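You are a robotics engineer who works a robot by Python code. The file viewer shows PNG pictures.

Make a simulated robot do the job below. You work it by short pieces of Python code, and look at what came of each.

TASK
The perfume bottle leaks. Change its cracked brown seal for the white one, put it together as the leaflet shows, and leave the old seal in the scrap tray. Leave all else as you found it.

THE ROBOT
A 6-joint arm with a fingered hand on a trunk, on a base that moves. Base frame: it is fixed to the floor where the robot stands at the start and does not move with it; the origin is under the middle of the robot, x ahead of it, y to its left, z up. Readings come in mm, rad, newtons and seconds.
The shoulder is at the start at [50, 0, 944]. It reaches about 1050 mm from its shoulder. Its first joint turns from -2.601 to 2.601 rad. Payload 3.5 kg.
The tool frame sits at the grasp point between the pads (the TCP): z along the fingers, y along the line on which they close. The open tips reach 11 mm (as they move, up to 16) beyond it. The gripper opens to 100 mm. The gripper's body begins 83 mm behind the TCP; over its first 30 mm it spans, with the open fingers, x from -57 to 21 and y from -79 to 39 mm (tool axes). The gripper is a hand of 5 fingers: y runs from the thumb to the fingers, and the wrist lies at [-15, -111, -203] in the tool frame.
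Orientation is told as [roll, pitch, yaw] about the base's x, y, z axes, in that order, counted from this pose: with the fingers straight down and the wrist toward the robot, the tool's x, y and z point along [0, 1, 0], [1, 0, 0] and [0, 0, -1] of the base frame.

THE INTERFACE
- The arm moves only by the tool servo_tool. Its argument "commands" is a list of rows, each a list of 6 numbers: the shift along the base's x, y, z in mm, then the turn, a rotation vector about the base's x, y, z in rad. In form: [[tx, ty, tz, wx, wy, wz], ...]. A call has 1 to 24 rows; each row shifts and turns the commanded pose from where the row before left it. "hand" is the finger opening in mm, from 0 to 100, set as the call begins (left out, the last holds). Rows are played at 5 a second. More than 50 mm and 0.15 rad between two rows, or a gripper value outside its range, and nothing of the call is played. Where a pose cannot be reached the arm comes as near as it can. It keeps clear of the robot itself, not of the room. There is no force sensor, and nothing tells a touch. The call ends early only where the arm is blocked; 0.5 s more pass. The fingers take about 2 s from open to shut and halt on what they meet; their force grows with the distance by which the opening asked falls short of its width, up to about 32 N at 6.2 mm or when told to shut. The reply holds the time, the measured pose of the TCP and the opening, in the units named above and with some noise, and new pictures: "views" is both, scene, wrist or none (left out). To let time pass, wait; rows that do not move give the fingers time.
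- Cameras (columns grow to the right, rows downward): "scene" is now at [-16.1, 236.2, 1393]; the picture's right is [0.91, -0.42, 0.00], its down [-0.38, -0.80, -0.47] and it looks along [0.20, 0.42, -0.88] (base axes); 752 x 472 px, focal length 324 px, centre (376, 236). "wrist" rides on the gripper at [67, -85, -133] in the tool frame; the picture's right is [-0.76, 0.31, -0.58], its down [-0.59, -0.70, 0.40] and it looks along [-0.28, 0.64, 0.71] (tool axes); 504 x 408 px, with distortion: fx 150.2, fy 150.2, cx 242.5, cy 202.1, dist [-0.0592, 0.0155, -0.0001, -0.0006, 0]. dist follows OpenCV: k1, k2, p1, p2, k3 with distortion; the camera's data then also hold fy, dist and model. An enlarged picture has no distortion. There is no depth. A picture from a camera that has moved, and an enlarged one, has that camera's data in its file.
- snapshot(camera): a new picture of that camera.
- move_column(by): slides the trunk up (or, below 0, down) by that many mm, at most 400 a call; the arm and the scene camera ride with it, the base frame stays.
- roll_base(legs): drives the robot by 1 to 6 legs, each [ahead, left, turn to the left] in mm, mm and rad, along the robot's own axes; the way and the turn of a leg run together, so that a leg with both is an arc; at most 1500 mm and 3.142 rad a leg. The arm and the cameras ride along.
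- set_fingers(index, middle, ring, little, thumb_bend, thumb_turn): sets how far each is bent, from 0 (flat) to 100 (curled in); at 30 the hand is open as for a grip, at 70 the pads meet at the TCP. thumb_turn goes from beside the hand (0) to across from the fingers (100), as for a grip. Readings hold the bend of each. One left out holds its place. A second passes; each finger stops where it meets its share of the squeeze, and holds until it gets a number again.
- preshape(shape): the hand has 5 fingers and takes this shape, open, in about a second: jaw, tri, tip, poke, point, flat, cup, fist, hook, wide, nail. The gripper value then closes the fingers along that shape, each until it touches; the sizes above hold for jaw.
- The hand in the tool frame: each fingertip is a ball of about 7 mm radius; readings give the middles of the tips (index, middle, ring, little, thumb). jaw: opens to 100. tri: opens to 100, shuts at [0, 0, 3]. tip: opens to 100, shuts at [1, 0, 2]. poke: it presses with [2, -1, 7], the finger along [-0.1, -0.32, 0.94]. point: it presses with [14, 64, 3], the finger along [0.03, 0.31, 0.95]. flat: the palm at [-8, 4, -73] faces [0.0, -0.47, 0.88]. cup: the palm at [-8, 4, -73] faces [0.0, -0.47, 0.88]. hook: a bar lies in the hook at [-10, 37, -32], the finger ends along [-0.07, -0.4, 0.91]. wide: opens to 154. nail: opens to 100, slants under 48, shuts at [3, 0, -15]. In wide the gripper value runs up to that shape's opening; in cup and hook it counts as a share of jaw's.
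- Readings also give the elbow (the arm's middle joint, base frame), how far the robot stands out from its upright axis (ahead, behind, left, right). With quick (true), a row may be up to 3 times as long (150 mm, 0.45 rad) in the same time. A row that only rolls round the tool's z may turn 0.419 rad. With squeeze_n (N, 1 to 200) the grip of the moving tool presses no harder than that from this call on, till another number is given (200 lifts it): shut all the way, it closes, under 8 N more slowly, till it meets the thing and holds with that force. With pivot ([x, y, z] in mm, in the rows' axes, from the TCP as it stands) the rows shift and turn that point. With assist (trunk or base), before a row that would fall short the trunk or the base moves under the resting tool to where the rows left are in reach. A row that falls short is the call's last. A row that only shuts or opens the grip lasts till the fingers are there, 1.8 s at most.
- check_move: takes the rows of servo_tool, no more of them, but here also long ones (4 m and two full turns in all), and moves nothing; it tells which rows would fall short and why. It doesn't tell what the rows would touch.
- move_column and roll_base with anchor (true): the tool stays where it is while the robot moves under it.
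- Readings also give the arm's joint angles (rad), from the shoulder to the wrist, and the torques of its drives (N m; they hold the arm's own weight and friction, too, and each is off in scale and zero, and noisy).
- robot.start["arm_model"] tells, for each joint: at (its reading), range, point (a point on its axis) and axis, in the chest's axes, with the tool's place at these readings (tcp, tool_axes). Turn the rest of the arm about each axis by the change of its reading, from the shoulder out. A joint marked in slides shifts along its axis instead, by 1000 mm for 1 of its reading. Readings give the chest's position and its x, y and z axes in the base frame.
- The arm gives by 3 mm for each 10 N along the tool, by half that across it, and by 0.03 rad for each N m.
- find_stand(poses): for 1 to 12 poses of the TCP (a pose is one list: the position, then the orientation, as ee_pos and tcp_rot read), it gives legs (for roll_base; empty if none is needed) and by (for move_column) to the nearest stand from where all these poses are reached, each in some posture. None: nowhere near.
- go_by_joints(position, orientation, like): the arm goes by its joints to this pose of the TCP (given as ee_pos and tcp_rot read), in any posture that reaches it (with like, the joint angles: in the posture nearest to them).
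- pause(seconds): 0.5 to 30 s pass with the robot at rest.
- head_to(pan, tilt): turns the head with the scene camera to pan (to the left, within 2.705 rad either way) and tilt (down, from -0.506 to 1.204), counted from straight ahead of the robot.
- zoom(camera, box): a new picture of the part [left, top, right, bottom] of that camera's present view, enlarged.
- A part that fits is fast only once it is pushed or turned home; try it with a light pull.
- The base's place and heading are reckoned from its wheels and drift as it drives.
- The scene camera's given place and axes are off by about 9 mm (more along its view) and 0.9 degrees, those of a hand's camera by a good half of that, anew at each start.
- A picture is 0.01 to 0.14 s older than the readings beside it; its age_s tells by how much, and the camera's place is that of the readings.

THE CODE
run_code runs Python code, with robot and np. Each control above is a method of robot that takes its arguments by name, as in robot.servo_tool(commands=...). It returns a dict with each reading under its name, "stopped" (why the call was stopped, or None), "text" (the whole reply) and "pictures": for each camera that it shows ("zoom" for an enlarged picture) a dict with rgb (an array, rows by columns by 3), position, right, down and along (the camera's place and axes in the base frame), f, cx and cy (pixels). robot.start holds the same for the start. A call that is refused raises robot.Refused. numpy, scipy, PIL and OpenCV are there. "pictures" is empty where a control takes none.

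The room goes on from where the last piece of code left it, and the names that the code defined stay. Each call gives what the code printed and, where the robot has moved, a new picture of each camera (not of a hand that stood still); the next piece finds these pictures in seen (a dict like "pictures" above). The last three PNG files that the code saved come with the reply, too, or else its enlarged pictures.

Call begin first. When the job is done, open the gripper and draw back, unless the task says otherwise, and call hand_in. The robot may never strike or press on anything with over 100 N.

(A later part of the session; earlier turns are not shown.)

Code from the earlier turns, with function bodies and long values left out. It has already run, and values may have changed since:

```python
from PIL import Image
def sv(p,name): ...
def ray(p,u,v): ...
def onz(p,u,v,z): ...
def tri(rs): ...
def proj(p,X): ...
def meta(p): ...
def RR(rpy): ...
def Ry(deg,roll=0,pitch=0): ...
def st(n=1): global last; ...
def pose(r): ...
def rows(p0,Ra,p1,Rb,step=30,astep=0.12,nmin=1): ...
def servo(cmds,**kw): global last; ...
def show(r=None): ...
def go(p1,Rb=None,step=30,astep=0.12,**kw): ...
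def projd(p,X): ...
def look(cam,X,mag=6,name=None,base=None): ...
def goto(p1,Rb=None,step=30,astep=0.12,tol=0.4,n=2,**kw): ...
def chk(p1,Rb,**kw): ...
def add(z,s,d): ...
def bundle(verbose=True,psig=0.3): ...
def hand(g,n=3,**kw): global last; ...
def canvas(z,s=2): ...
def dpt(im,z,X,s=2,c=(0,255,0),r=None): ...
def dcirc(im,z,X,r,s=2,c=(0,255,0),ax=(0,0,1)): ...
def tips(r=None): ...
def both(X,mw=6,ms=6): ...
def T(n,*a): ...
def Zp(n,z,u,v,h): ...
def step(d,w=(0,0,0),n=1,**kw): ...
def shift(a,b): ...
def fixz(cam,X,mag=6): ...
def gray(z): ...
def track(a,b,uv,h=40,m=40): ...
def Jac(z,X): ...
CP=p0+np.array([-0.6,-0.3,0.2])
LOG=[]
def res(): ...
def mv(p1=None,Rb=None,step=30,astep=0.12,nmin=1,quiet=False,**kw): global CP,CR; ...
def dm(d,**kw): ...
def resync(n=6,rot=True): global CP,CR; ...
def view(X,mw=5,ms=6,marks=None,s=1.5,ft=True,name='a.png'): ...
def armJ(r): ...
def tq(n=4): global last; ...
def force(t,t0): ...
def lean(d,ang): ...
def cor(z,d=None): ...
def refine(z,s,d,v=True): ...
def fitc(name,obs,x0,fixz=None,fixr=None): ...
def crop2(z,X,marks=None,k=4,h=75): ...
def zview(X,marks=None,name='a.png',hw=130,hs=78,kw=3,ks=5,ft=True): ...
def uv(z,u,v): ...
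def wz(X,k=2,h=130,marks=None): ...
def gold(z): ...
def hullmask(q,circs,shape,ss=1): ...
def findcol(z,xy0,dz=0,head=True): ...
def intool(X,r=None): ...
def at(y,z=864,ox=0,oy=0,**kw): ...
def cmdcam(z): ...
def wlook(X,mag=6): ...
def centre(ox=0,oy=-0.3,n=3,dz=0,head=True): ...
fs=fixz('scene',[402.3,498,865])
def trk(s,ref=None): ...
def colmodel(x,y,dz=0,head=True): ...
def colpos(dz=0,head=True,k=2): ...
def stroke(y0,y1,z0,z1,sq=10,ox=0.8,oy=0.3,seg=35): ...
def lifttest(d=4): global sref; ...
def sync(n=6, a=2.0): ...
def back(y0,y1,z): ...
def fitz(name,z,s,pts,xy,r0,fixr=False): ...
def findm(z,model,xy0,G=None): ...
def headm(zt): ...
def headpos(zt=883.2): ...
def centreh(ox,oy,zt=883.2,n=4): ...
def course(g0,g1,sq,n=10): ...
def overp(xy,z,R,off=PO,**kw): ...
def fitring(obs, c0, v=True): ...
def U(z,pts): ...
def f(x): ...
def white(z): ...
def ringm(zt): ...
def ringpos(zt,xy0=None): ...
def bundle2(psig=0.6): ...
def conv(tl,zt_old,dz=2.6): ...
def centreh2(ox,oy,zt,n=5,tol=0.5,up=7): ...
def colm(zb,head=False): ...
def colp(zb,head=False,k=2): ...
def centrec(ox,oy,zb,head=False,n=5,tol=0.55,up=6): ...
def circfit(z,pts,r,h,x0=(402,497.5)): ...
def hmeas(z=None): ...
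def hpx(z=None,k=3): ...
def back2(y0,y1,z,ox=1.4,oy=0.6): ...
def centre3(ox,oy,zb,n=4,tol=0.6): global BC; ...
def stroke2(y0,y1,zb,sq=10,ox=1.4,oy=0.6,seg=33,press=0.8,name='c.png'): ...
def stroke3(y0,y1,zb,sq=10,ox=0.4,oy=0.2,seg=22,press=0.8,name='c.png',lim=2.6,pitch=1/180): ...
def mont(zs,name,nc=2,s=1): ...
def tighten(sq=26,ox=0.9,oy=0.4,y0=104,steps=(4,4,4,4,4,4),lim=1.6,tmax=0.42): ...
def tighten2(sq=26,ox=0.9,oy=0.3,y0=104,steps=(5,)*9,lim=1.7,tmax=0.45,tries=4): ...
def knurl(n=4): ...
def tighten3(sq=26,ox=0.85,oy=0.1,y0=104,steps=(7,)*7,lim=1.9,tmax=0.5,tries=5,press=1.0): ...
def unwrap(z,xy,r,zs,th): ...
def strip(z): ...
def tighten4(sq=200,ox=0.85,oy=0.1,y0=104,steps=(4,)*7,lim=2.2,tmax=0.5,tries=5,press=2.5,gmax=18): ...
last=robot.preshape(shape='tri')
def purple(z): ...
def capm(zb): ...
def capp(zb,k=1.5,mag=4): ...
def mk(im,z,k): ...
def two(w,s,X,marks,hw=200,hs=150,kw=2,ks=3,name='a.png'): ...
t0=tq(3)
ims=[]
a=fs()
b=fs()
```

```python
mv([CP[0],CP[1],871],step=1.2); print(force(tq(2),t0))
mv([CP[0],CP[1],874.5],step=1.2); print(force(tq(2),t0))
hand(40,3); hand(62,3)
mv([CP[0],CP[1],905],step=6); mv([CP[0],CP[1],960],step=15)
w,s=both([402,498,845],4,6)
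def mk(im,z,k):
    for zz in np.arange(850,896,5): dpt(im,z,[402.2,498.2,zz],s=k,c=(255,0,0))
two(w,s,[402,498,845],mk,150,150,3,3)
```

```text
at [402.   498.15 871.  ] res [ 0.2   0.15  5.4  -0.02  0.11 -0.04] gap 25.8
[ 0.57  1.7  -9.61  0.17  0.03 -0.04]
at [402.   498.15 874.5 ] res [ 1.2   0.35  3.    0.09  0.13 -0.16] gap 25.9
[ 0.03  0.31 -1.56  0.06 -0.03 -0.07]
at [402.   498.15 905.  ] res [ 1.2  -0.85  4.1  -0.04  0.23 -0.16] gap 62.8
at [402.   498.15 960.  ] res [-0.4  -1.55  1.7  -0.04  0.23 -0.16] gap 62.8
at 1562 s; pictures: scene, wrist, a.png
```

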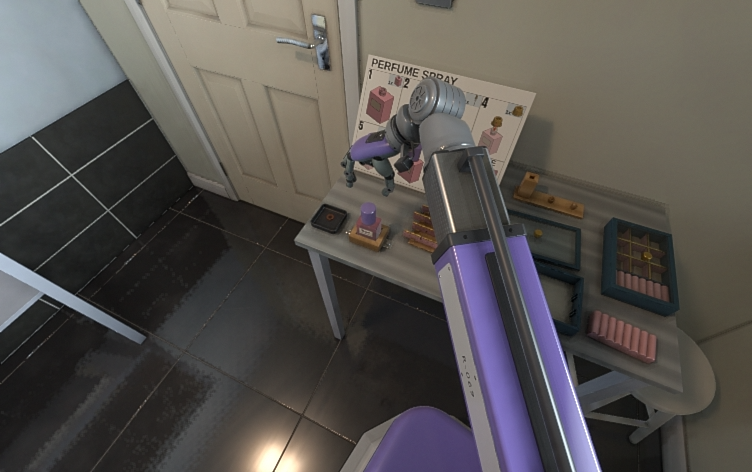

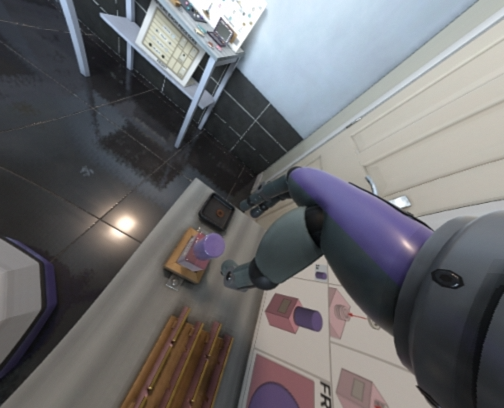

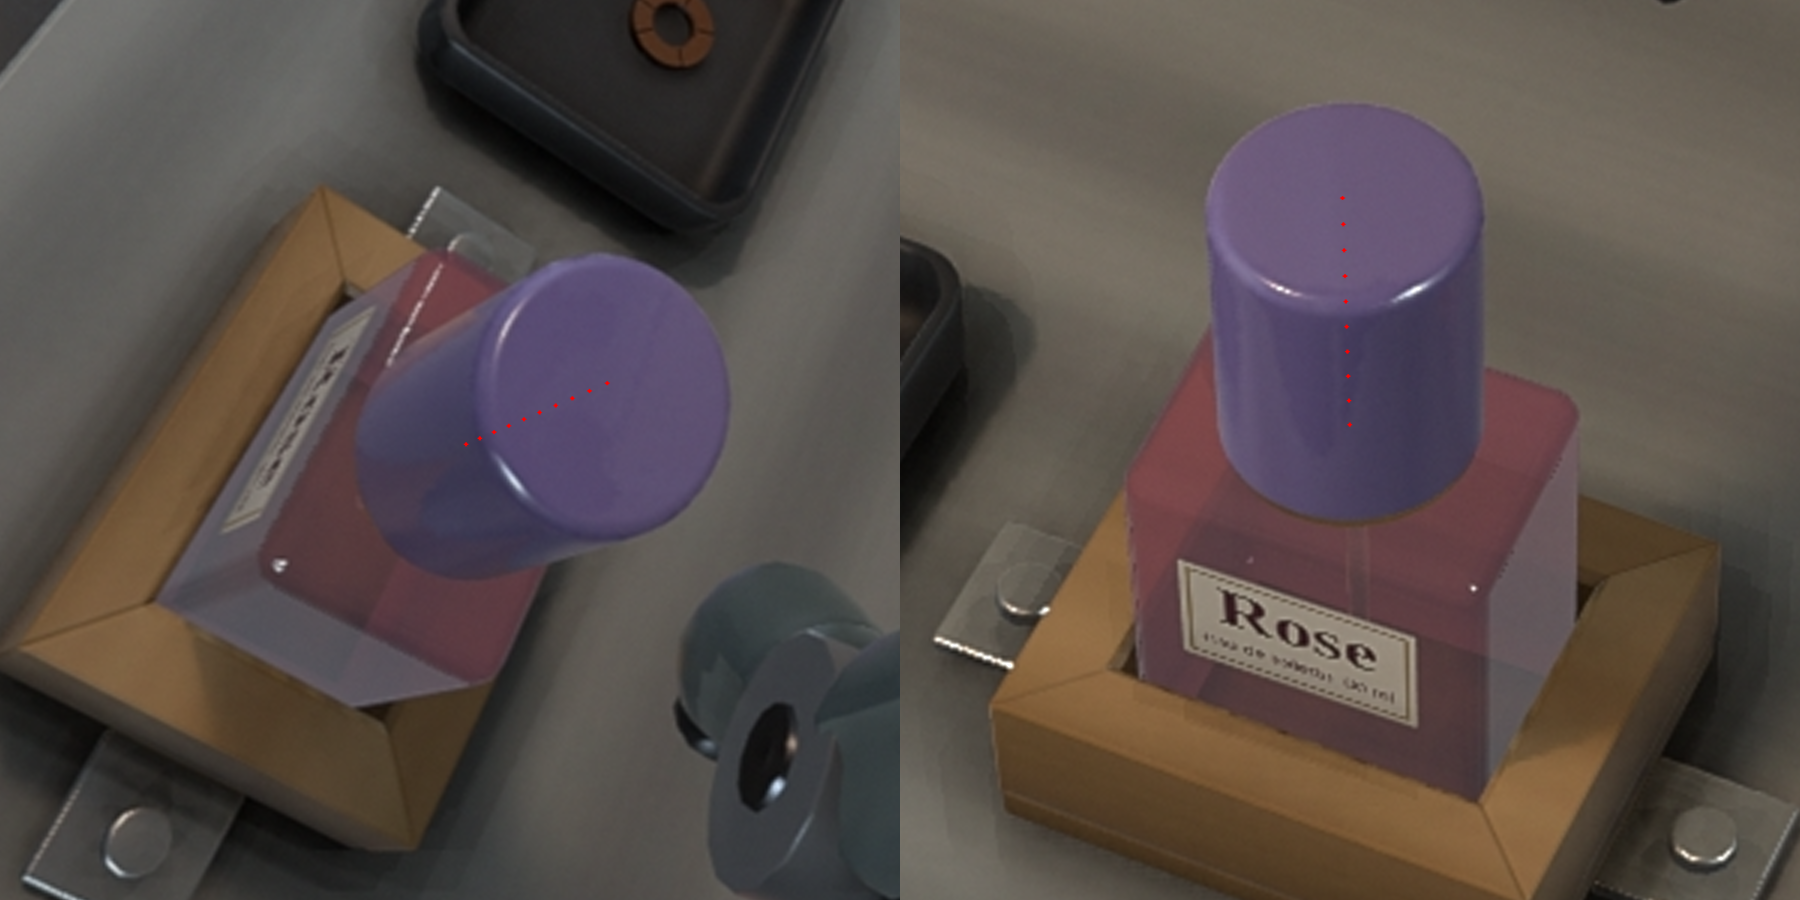

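```python
print({k:robot.start[k] for k in ('ee_pos','tcp_rot','head pan, tilt','chest position') if k in robot.start})
hand(100,3,squeeze_n=200)
mv([400,480,1010],Ry(95),step=25)
print(chk(np.array([380,150,1030.]),Ry(55)))
mv([400,320,1030],Ry(75),step=30)
mv([400,100,1030],Ry(50),step=30)
last=robot.head_to(pan=0.45,tilt=0.85)
z=robot.zoom(camera='scene',box=[230,110,560,317])['pictures']['zoom']
Image.fromarray(z['rgb']).resize((1504,944),Image.LANCZOS).save('a.png')
Image.fromarray(np.asarray(robot.start['pictures']['scene']['rgb']).astype('uint8')).resize((1504,944),Image.LANCZOS).save('b.png')
```

```text
{'ee_pos': [128.8, 532.8, 1030.9], 'tcp_rot': [-0.002, 0.001, -0.002], 'head pan, tilt': [1.133, 1.084], 'chest position': [-0.8, 1.3, 943.9]}
at [ 400.  480. 1010.] res [ 1.3  -2.1   3.5  -0.07  0.17 -0.18] gap 98.8
would fall short: row 3, 4, 5, 6 (row 3: joint 3 at its end (1 is at the shoulder); short by 53.0 mm and 0.105 rad; no clear posture reaches the last pose from here; it does with the base -71.0 mm ahead and 71.0 to the left and the trunk moved by -150.0; with assist the robot looks for a place from which the rows are in reach)
fingertips at the last pose, as now bent (base frame): [[404.0, 202.0, 1029.0], [419.0, 194.0, 1025.0], [388.0, 124.0, 1070.0], [397.0, 120.0, 1079.0], [346.0, 104.0, 1026.0]]
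at [ 400.  320. 1030.] res [ 0.9  34.3  -0.6  -0.09  0.37  4.24] gap 98.9
at [ 400.  100. 1030.] res [  1.5  250.8   -0.3   -0.14   0.39  28.78] gap 98.9
at 1568 s; pictures: scene, wrist, a.png, b.png
```

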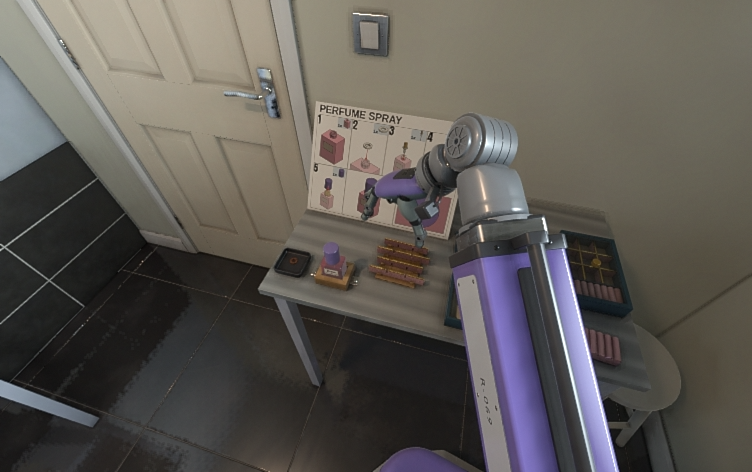

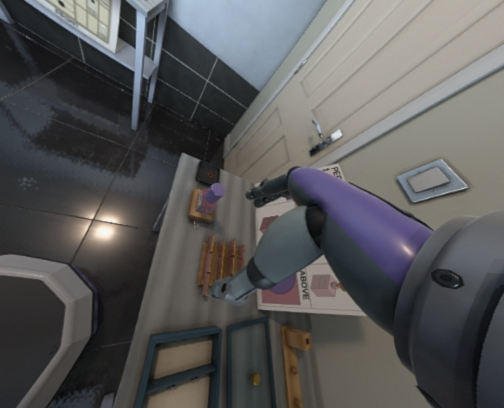

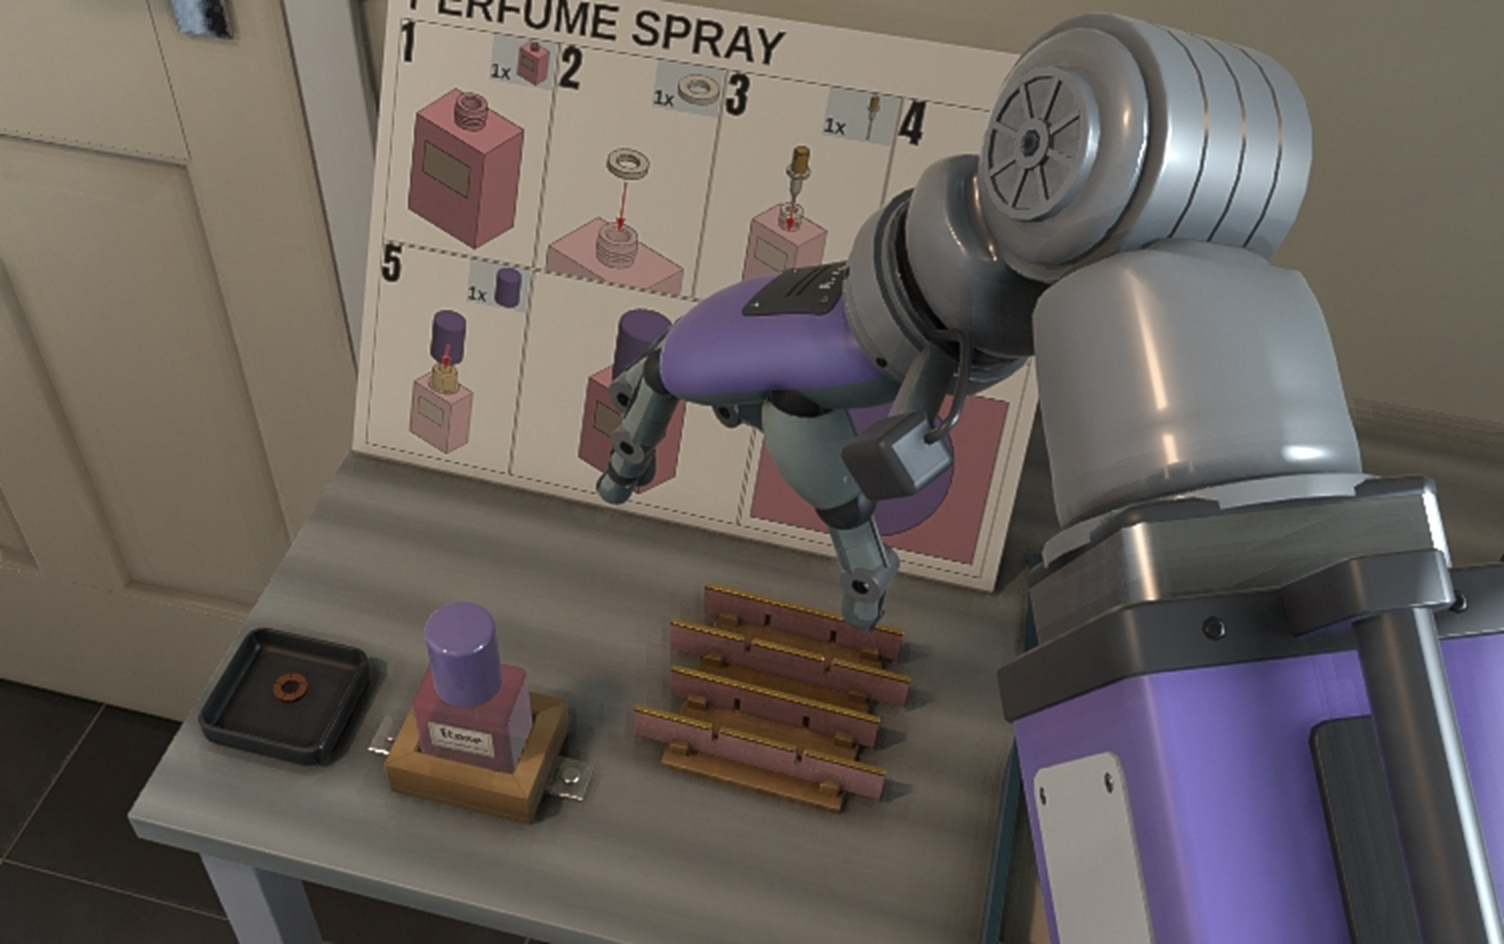

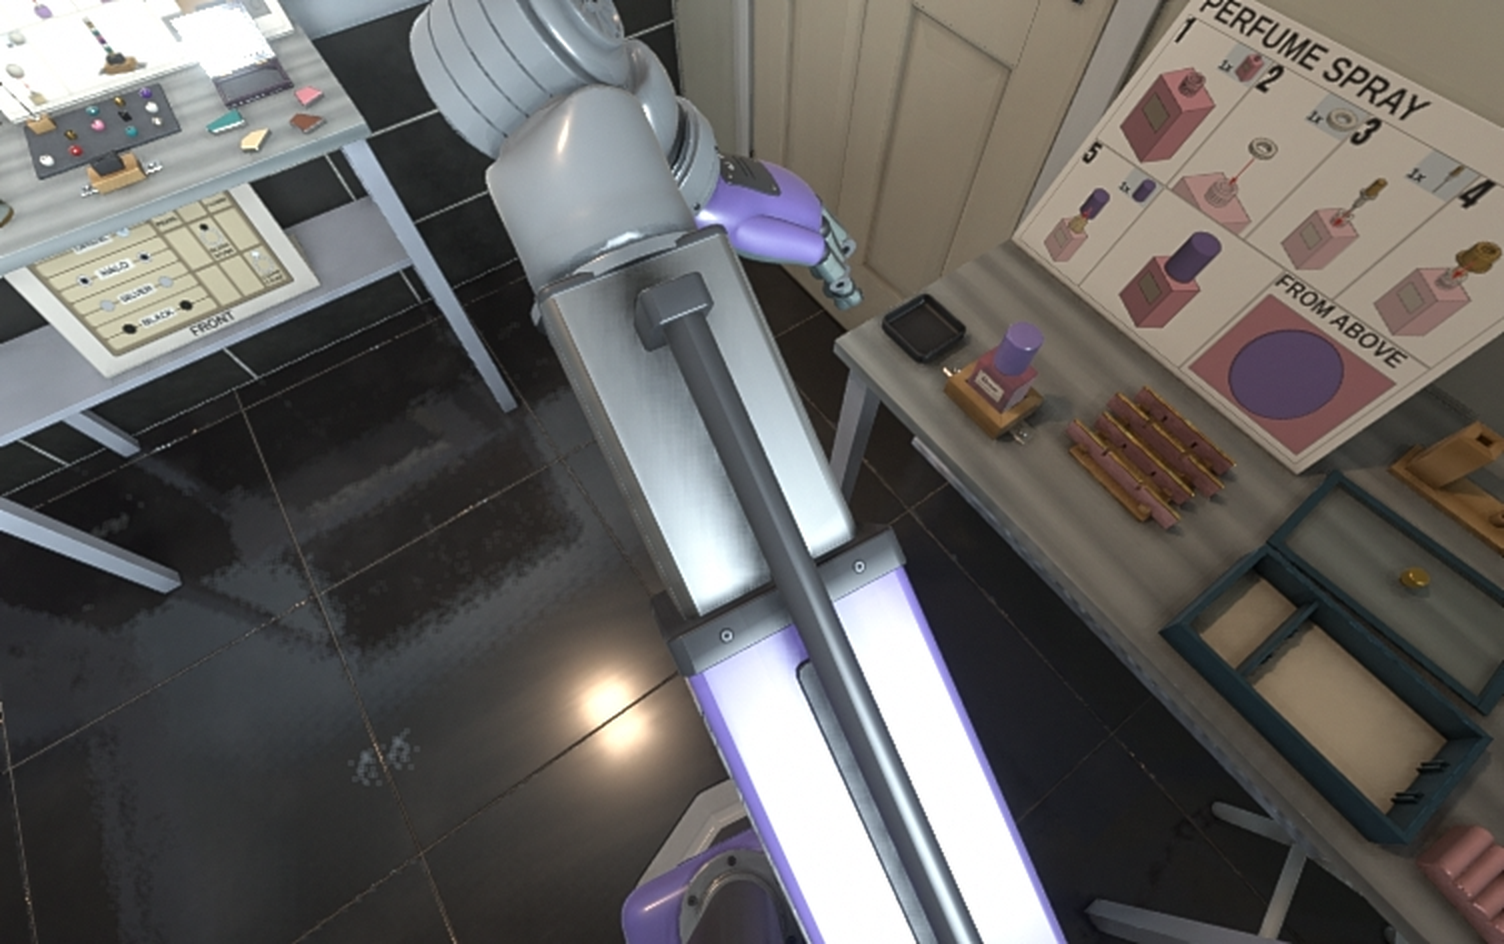

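```python
CP,CR=pose(st()); print(CP)
c1=chk(np.array([330,500,1035.]),Ry(50)); print(c1)
if 'short' not in c1:
    mv([330,500,1035],Ry(50),step=30)
    c2=chk(np.array([128.8,532.8,1035.]),Ry(0)); print(c2)
    if 'short' not in c2: mv([128.8,532.8,1035],Ry(0),step=30)
last=robot.head_to(pan=0.35,tilt=0.85)
z=robot.zoom(camera='scene',box=[270,110,690,374])['pictures']['zoom']
Image.fromarray(z['rgb']).resize((1504,944),Image.LANCZOS).save('a.png')
z=look('scene',[400,550,820],6); Image.fromarray(z['rgb']).resize((1504,944),Image.LANCZOS).save('c.png')
last=robot.head_to(pan=1.133,tilt=1.084)
Image.fromarray(last['pictures']['scene']['rgb']).resize((1504,944),Image.LANCZOS).save('b.png')
```

```text
[ 401.5  350.6 1029.9]
every row is in reach
fingertips at the last pose, as now bent (base frame): [[360.0, 547.0, 1035.0], [375.0, 538.0, 1031.0], [338.0, 472.0, 1076.0], [347.0, 466.0, 1084.0], [295.0, 455.0, 1032.0]]
at [ 330.  500. 1035.] res [ 0.4  -0.6  -0.5  -0.16 -0.01  0.13] gap 98.9
every row is in reach
fingertips at the last pose, as now bent (base frame): [[185.0, 542.0, 1035.0], [187.0, 525.0, 1031.0], [113.0, 510.0, 1076.0], [114.0, 500.0, 1084.0], [72.0, 533.0, 1032.0]]
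at [ 128.8  532.8 1035. ] res [ 3.3  -0.9  -0.5  -0.17  0.11 -0.23] gap 98.9
at 1576 s; pictures: scene, wrist, a.png, c.png, b.png
```

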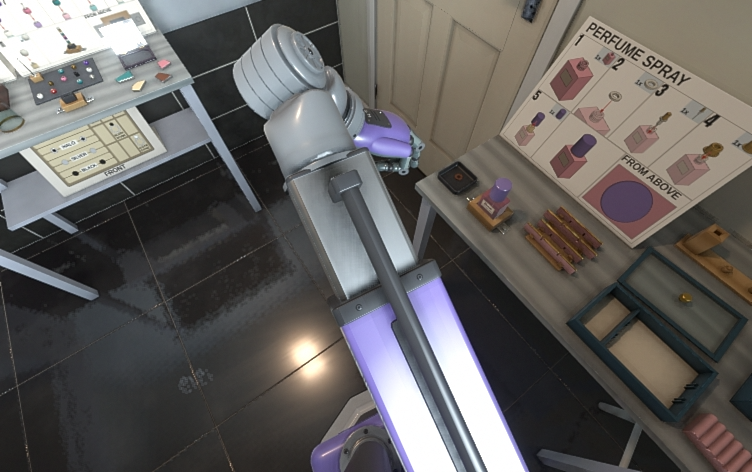

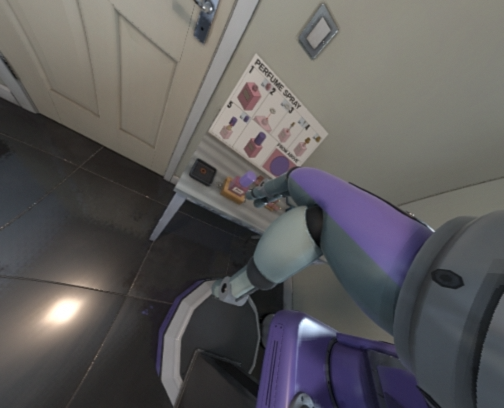

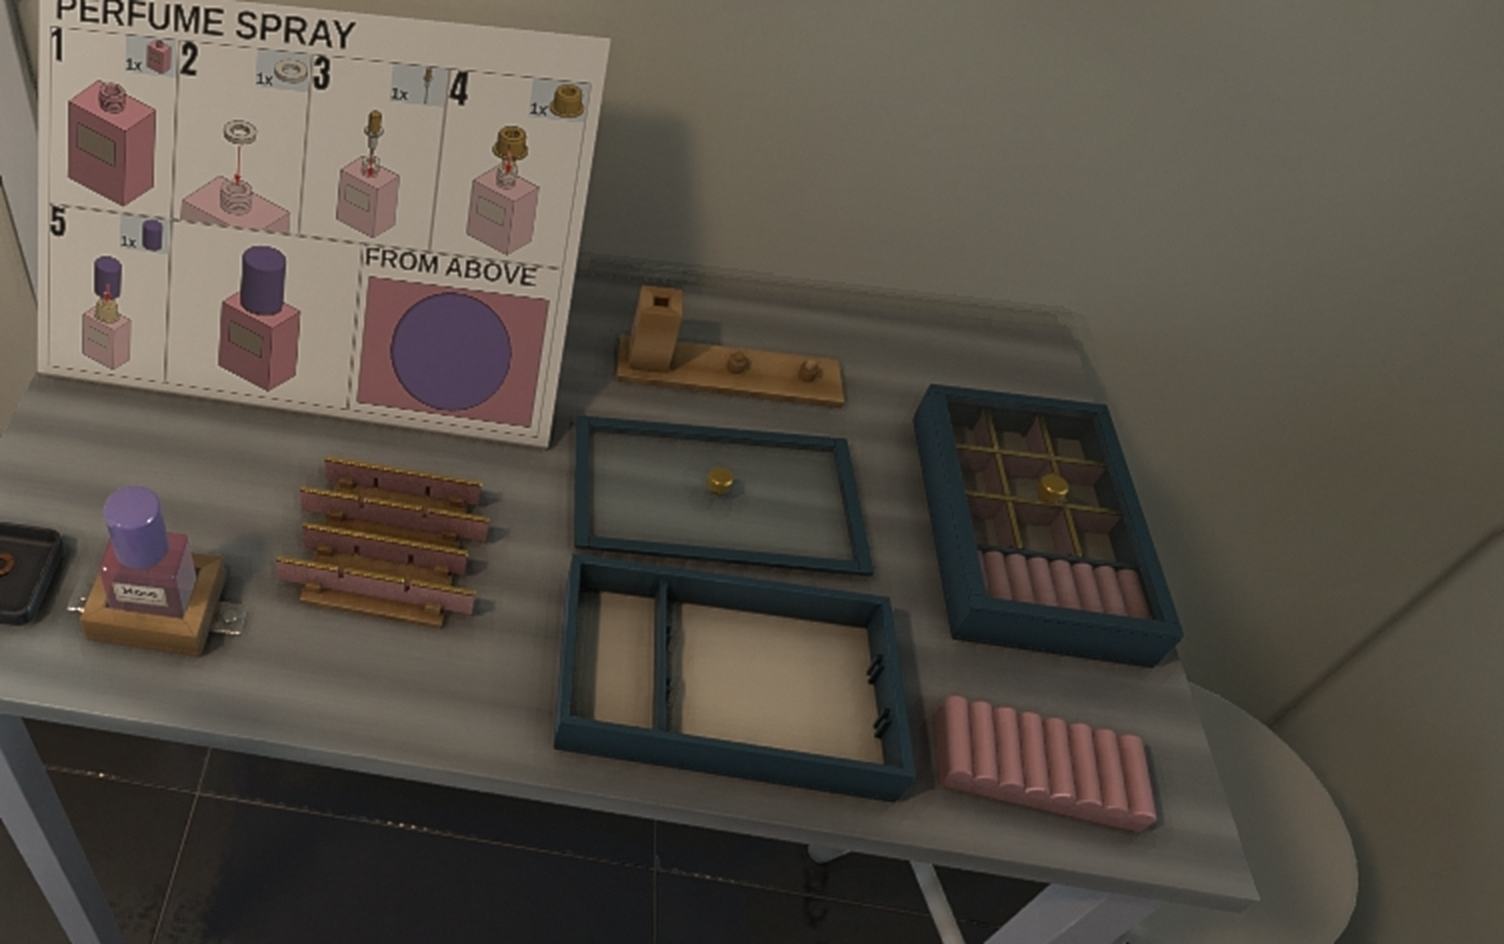

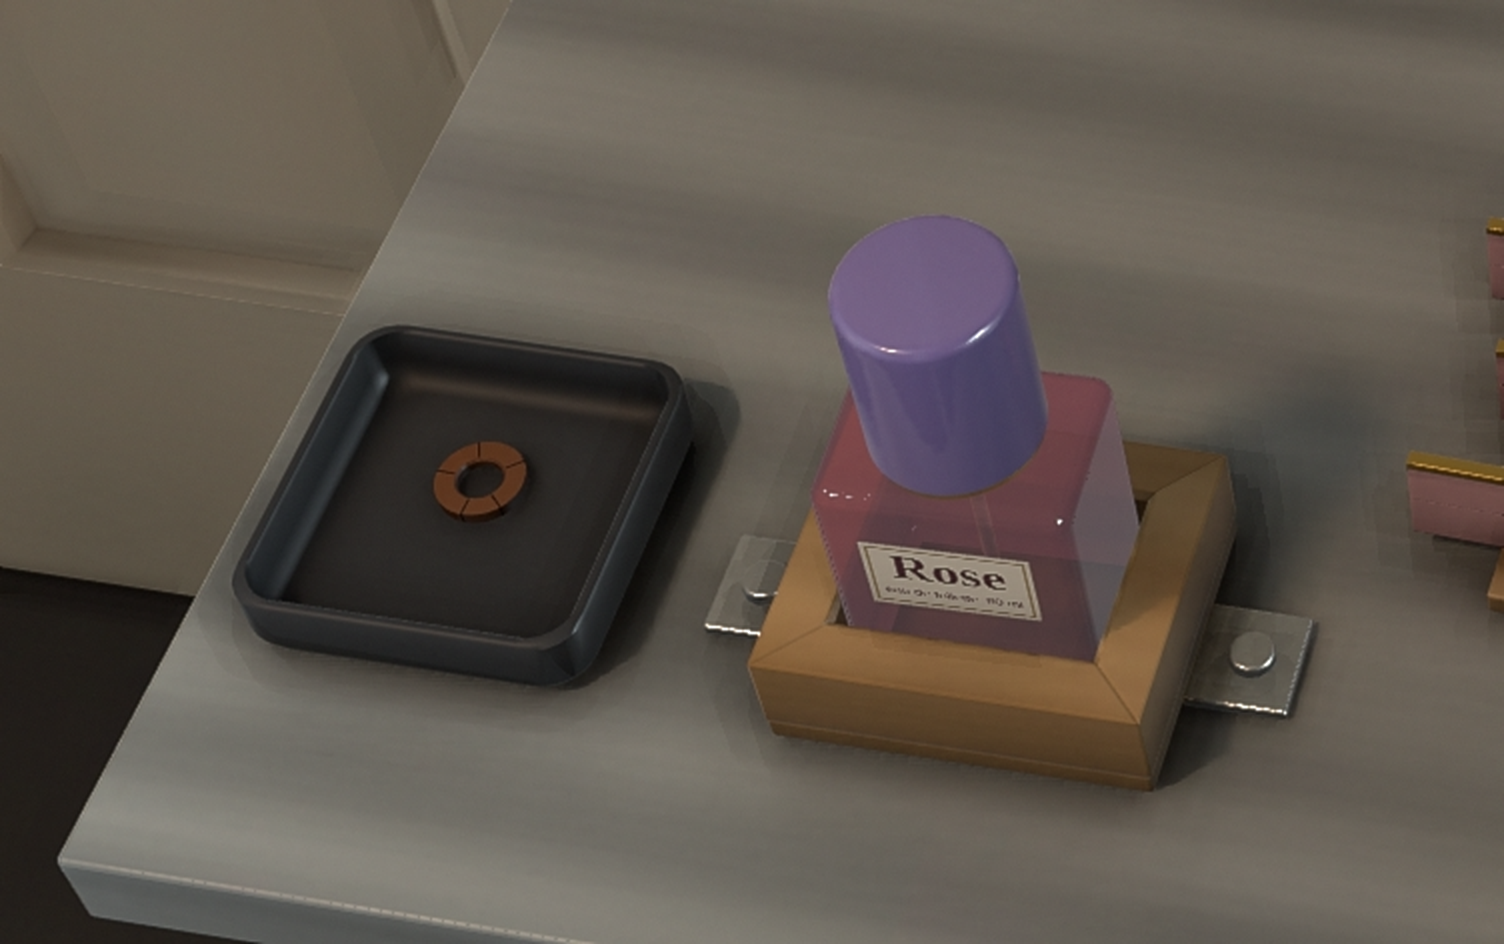

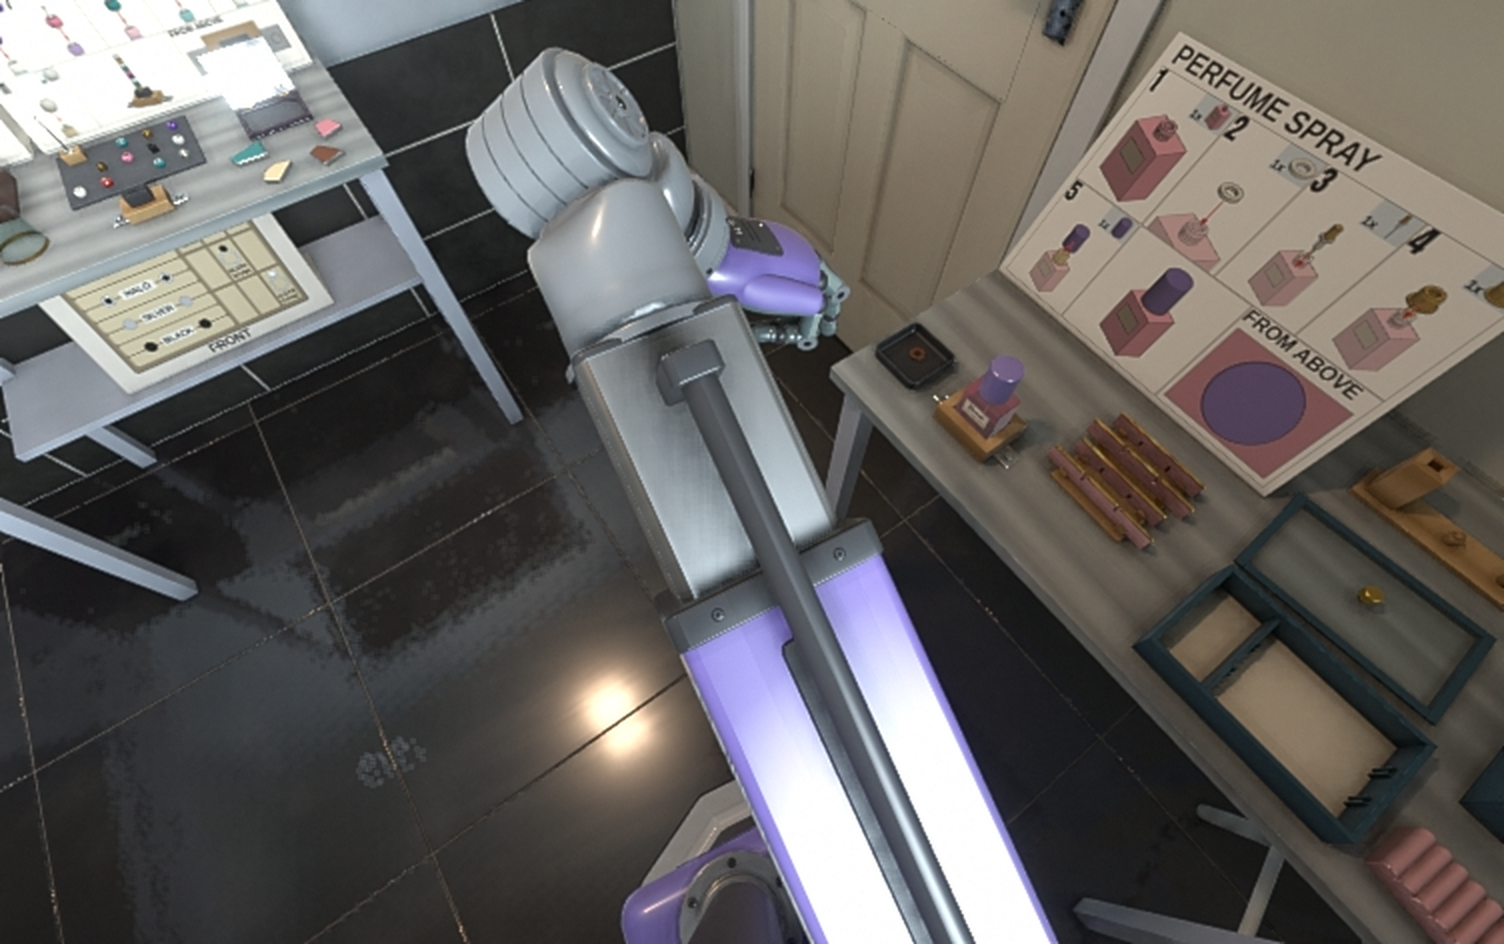

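Request:
hand_in()

```text
Handed in.
```

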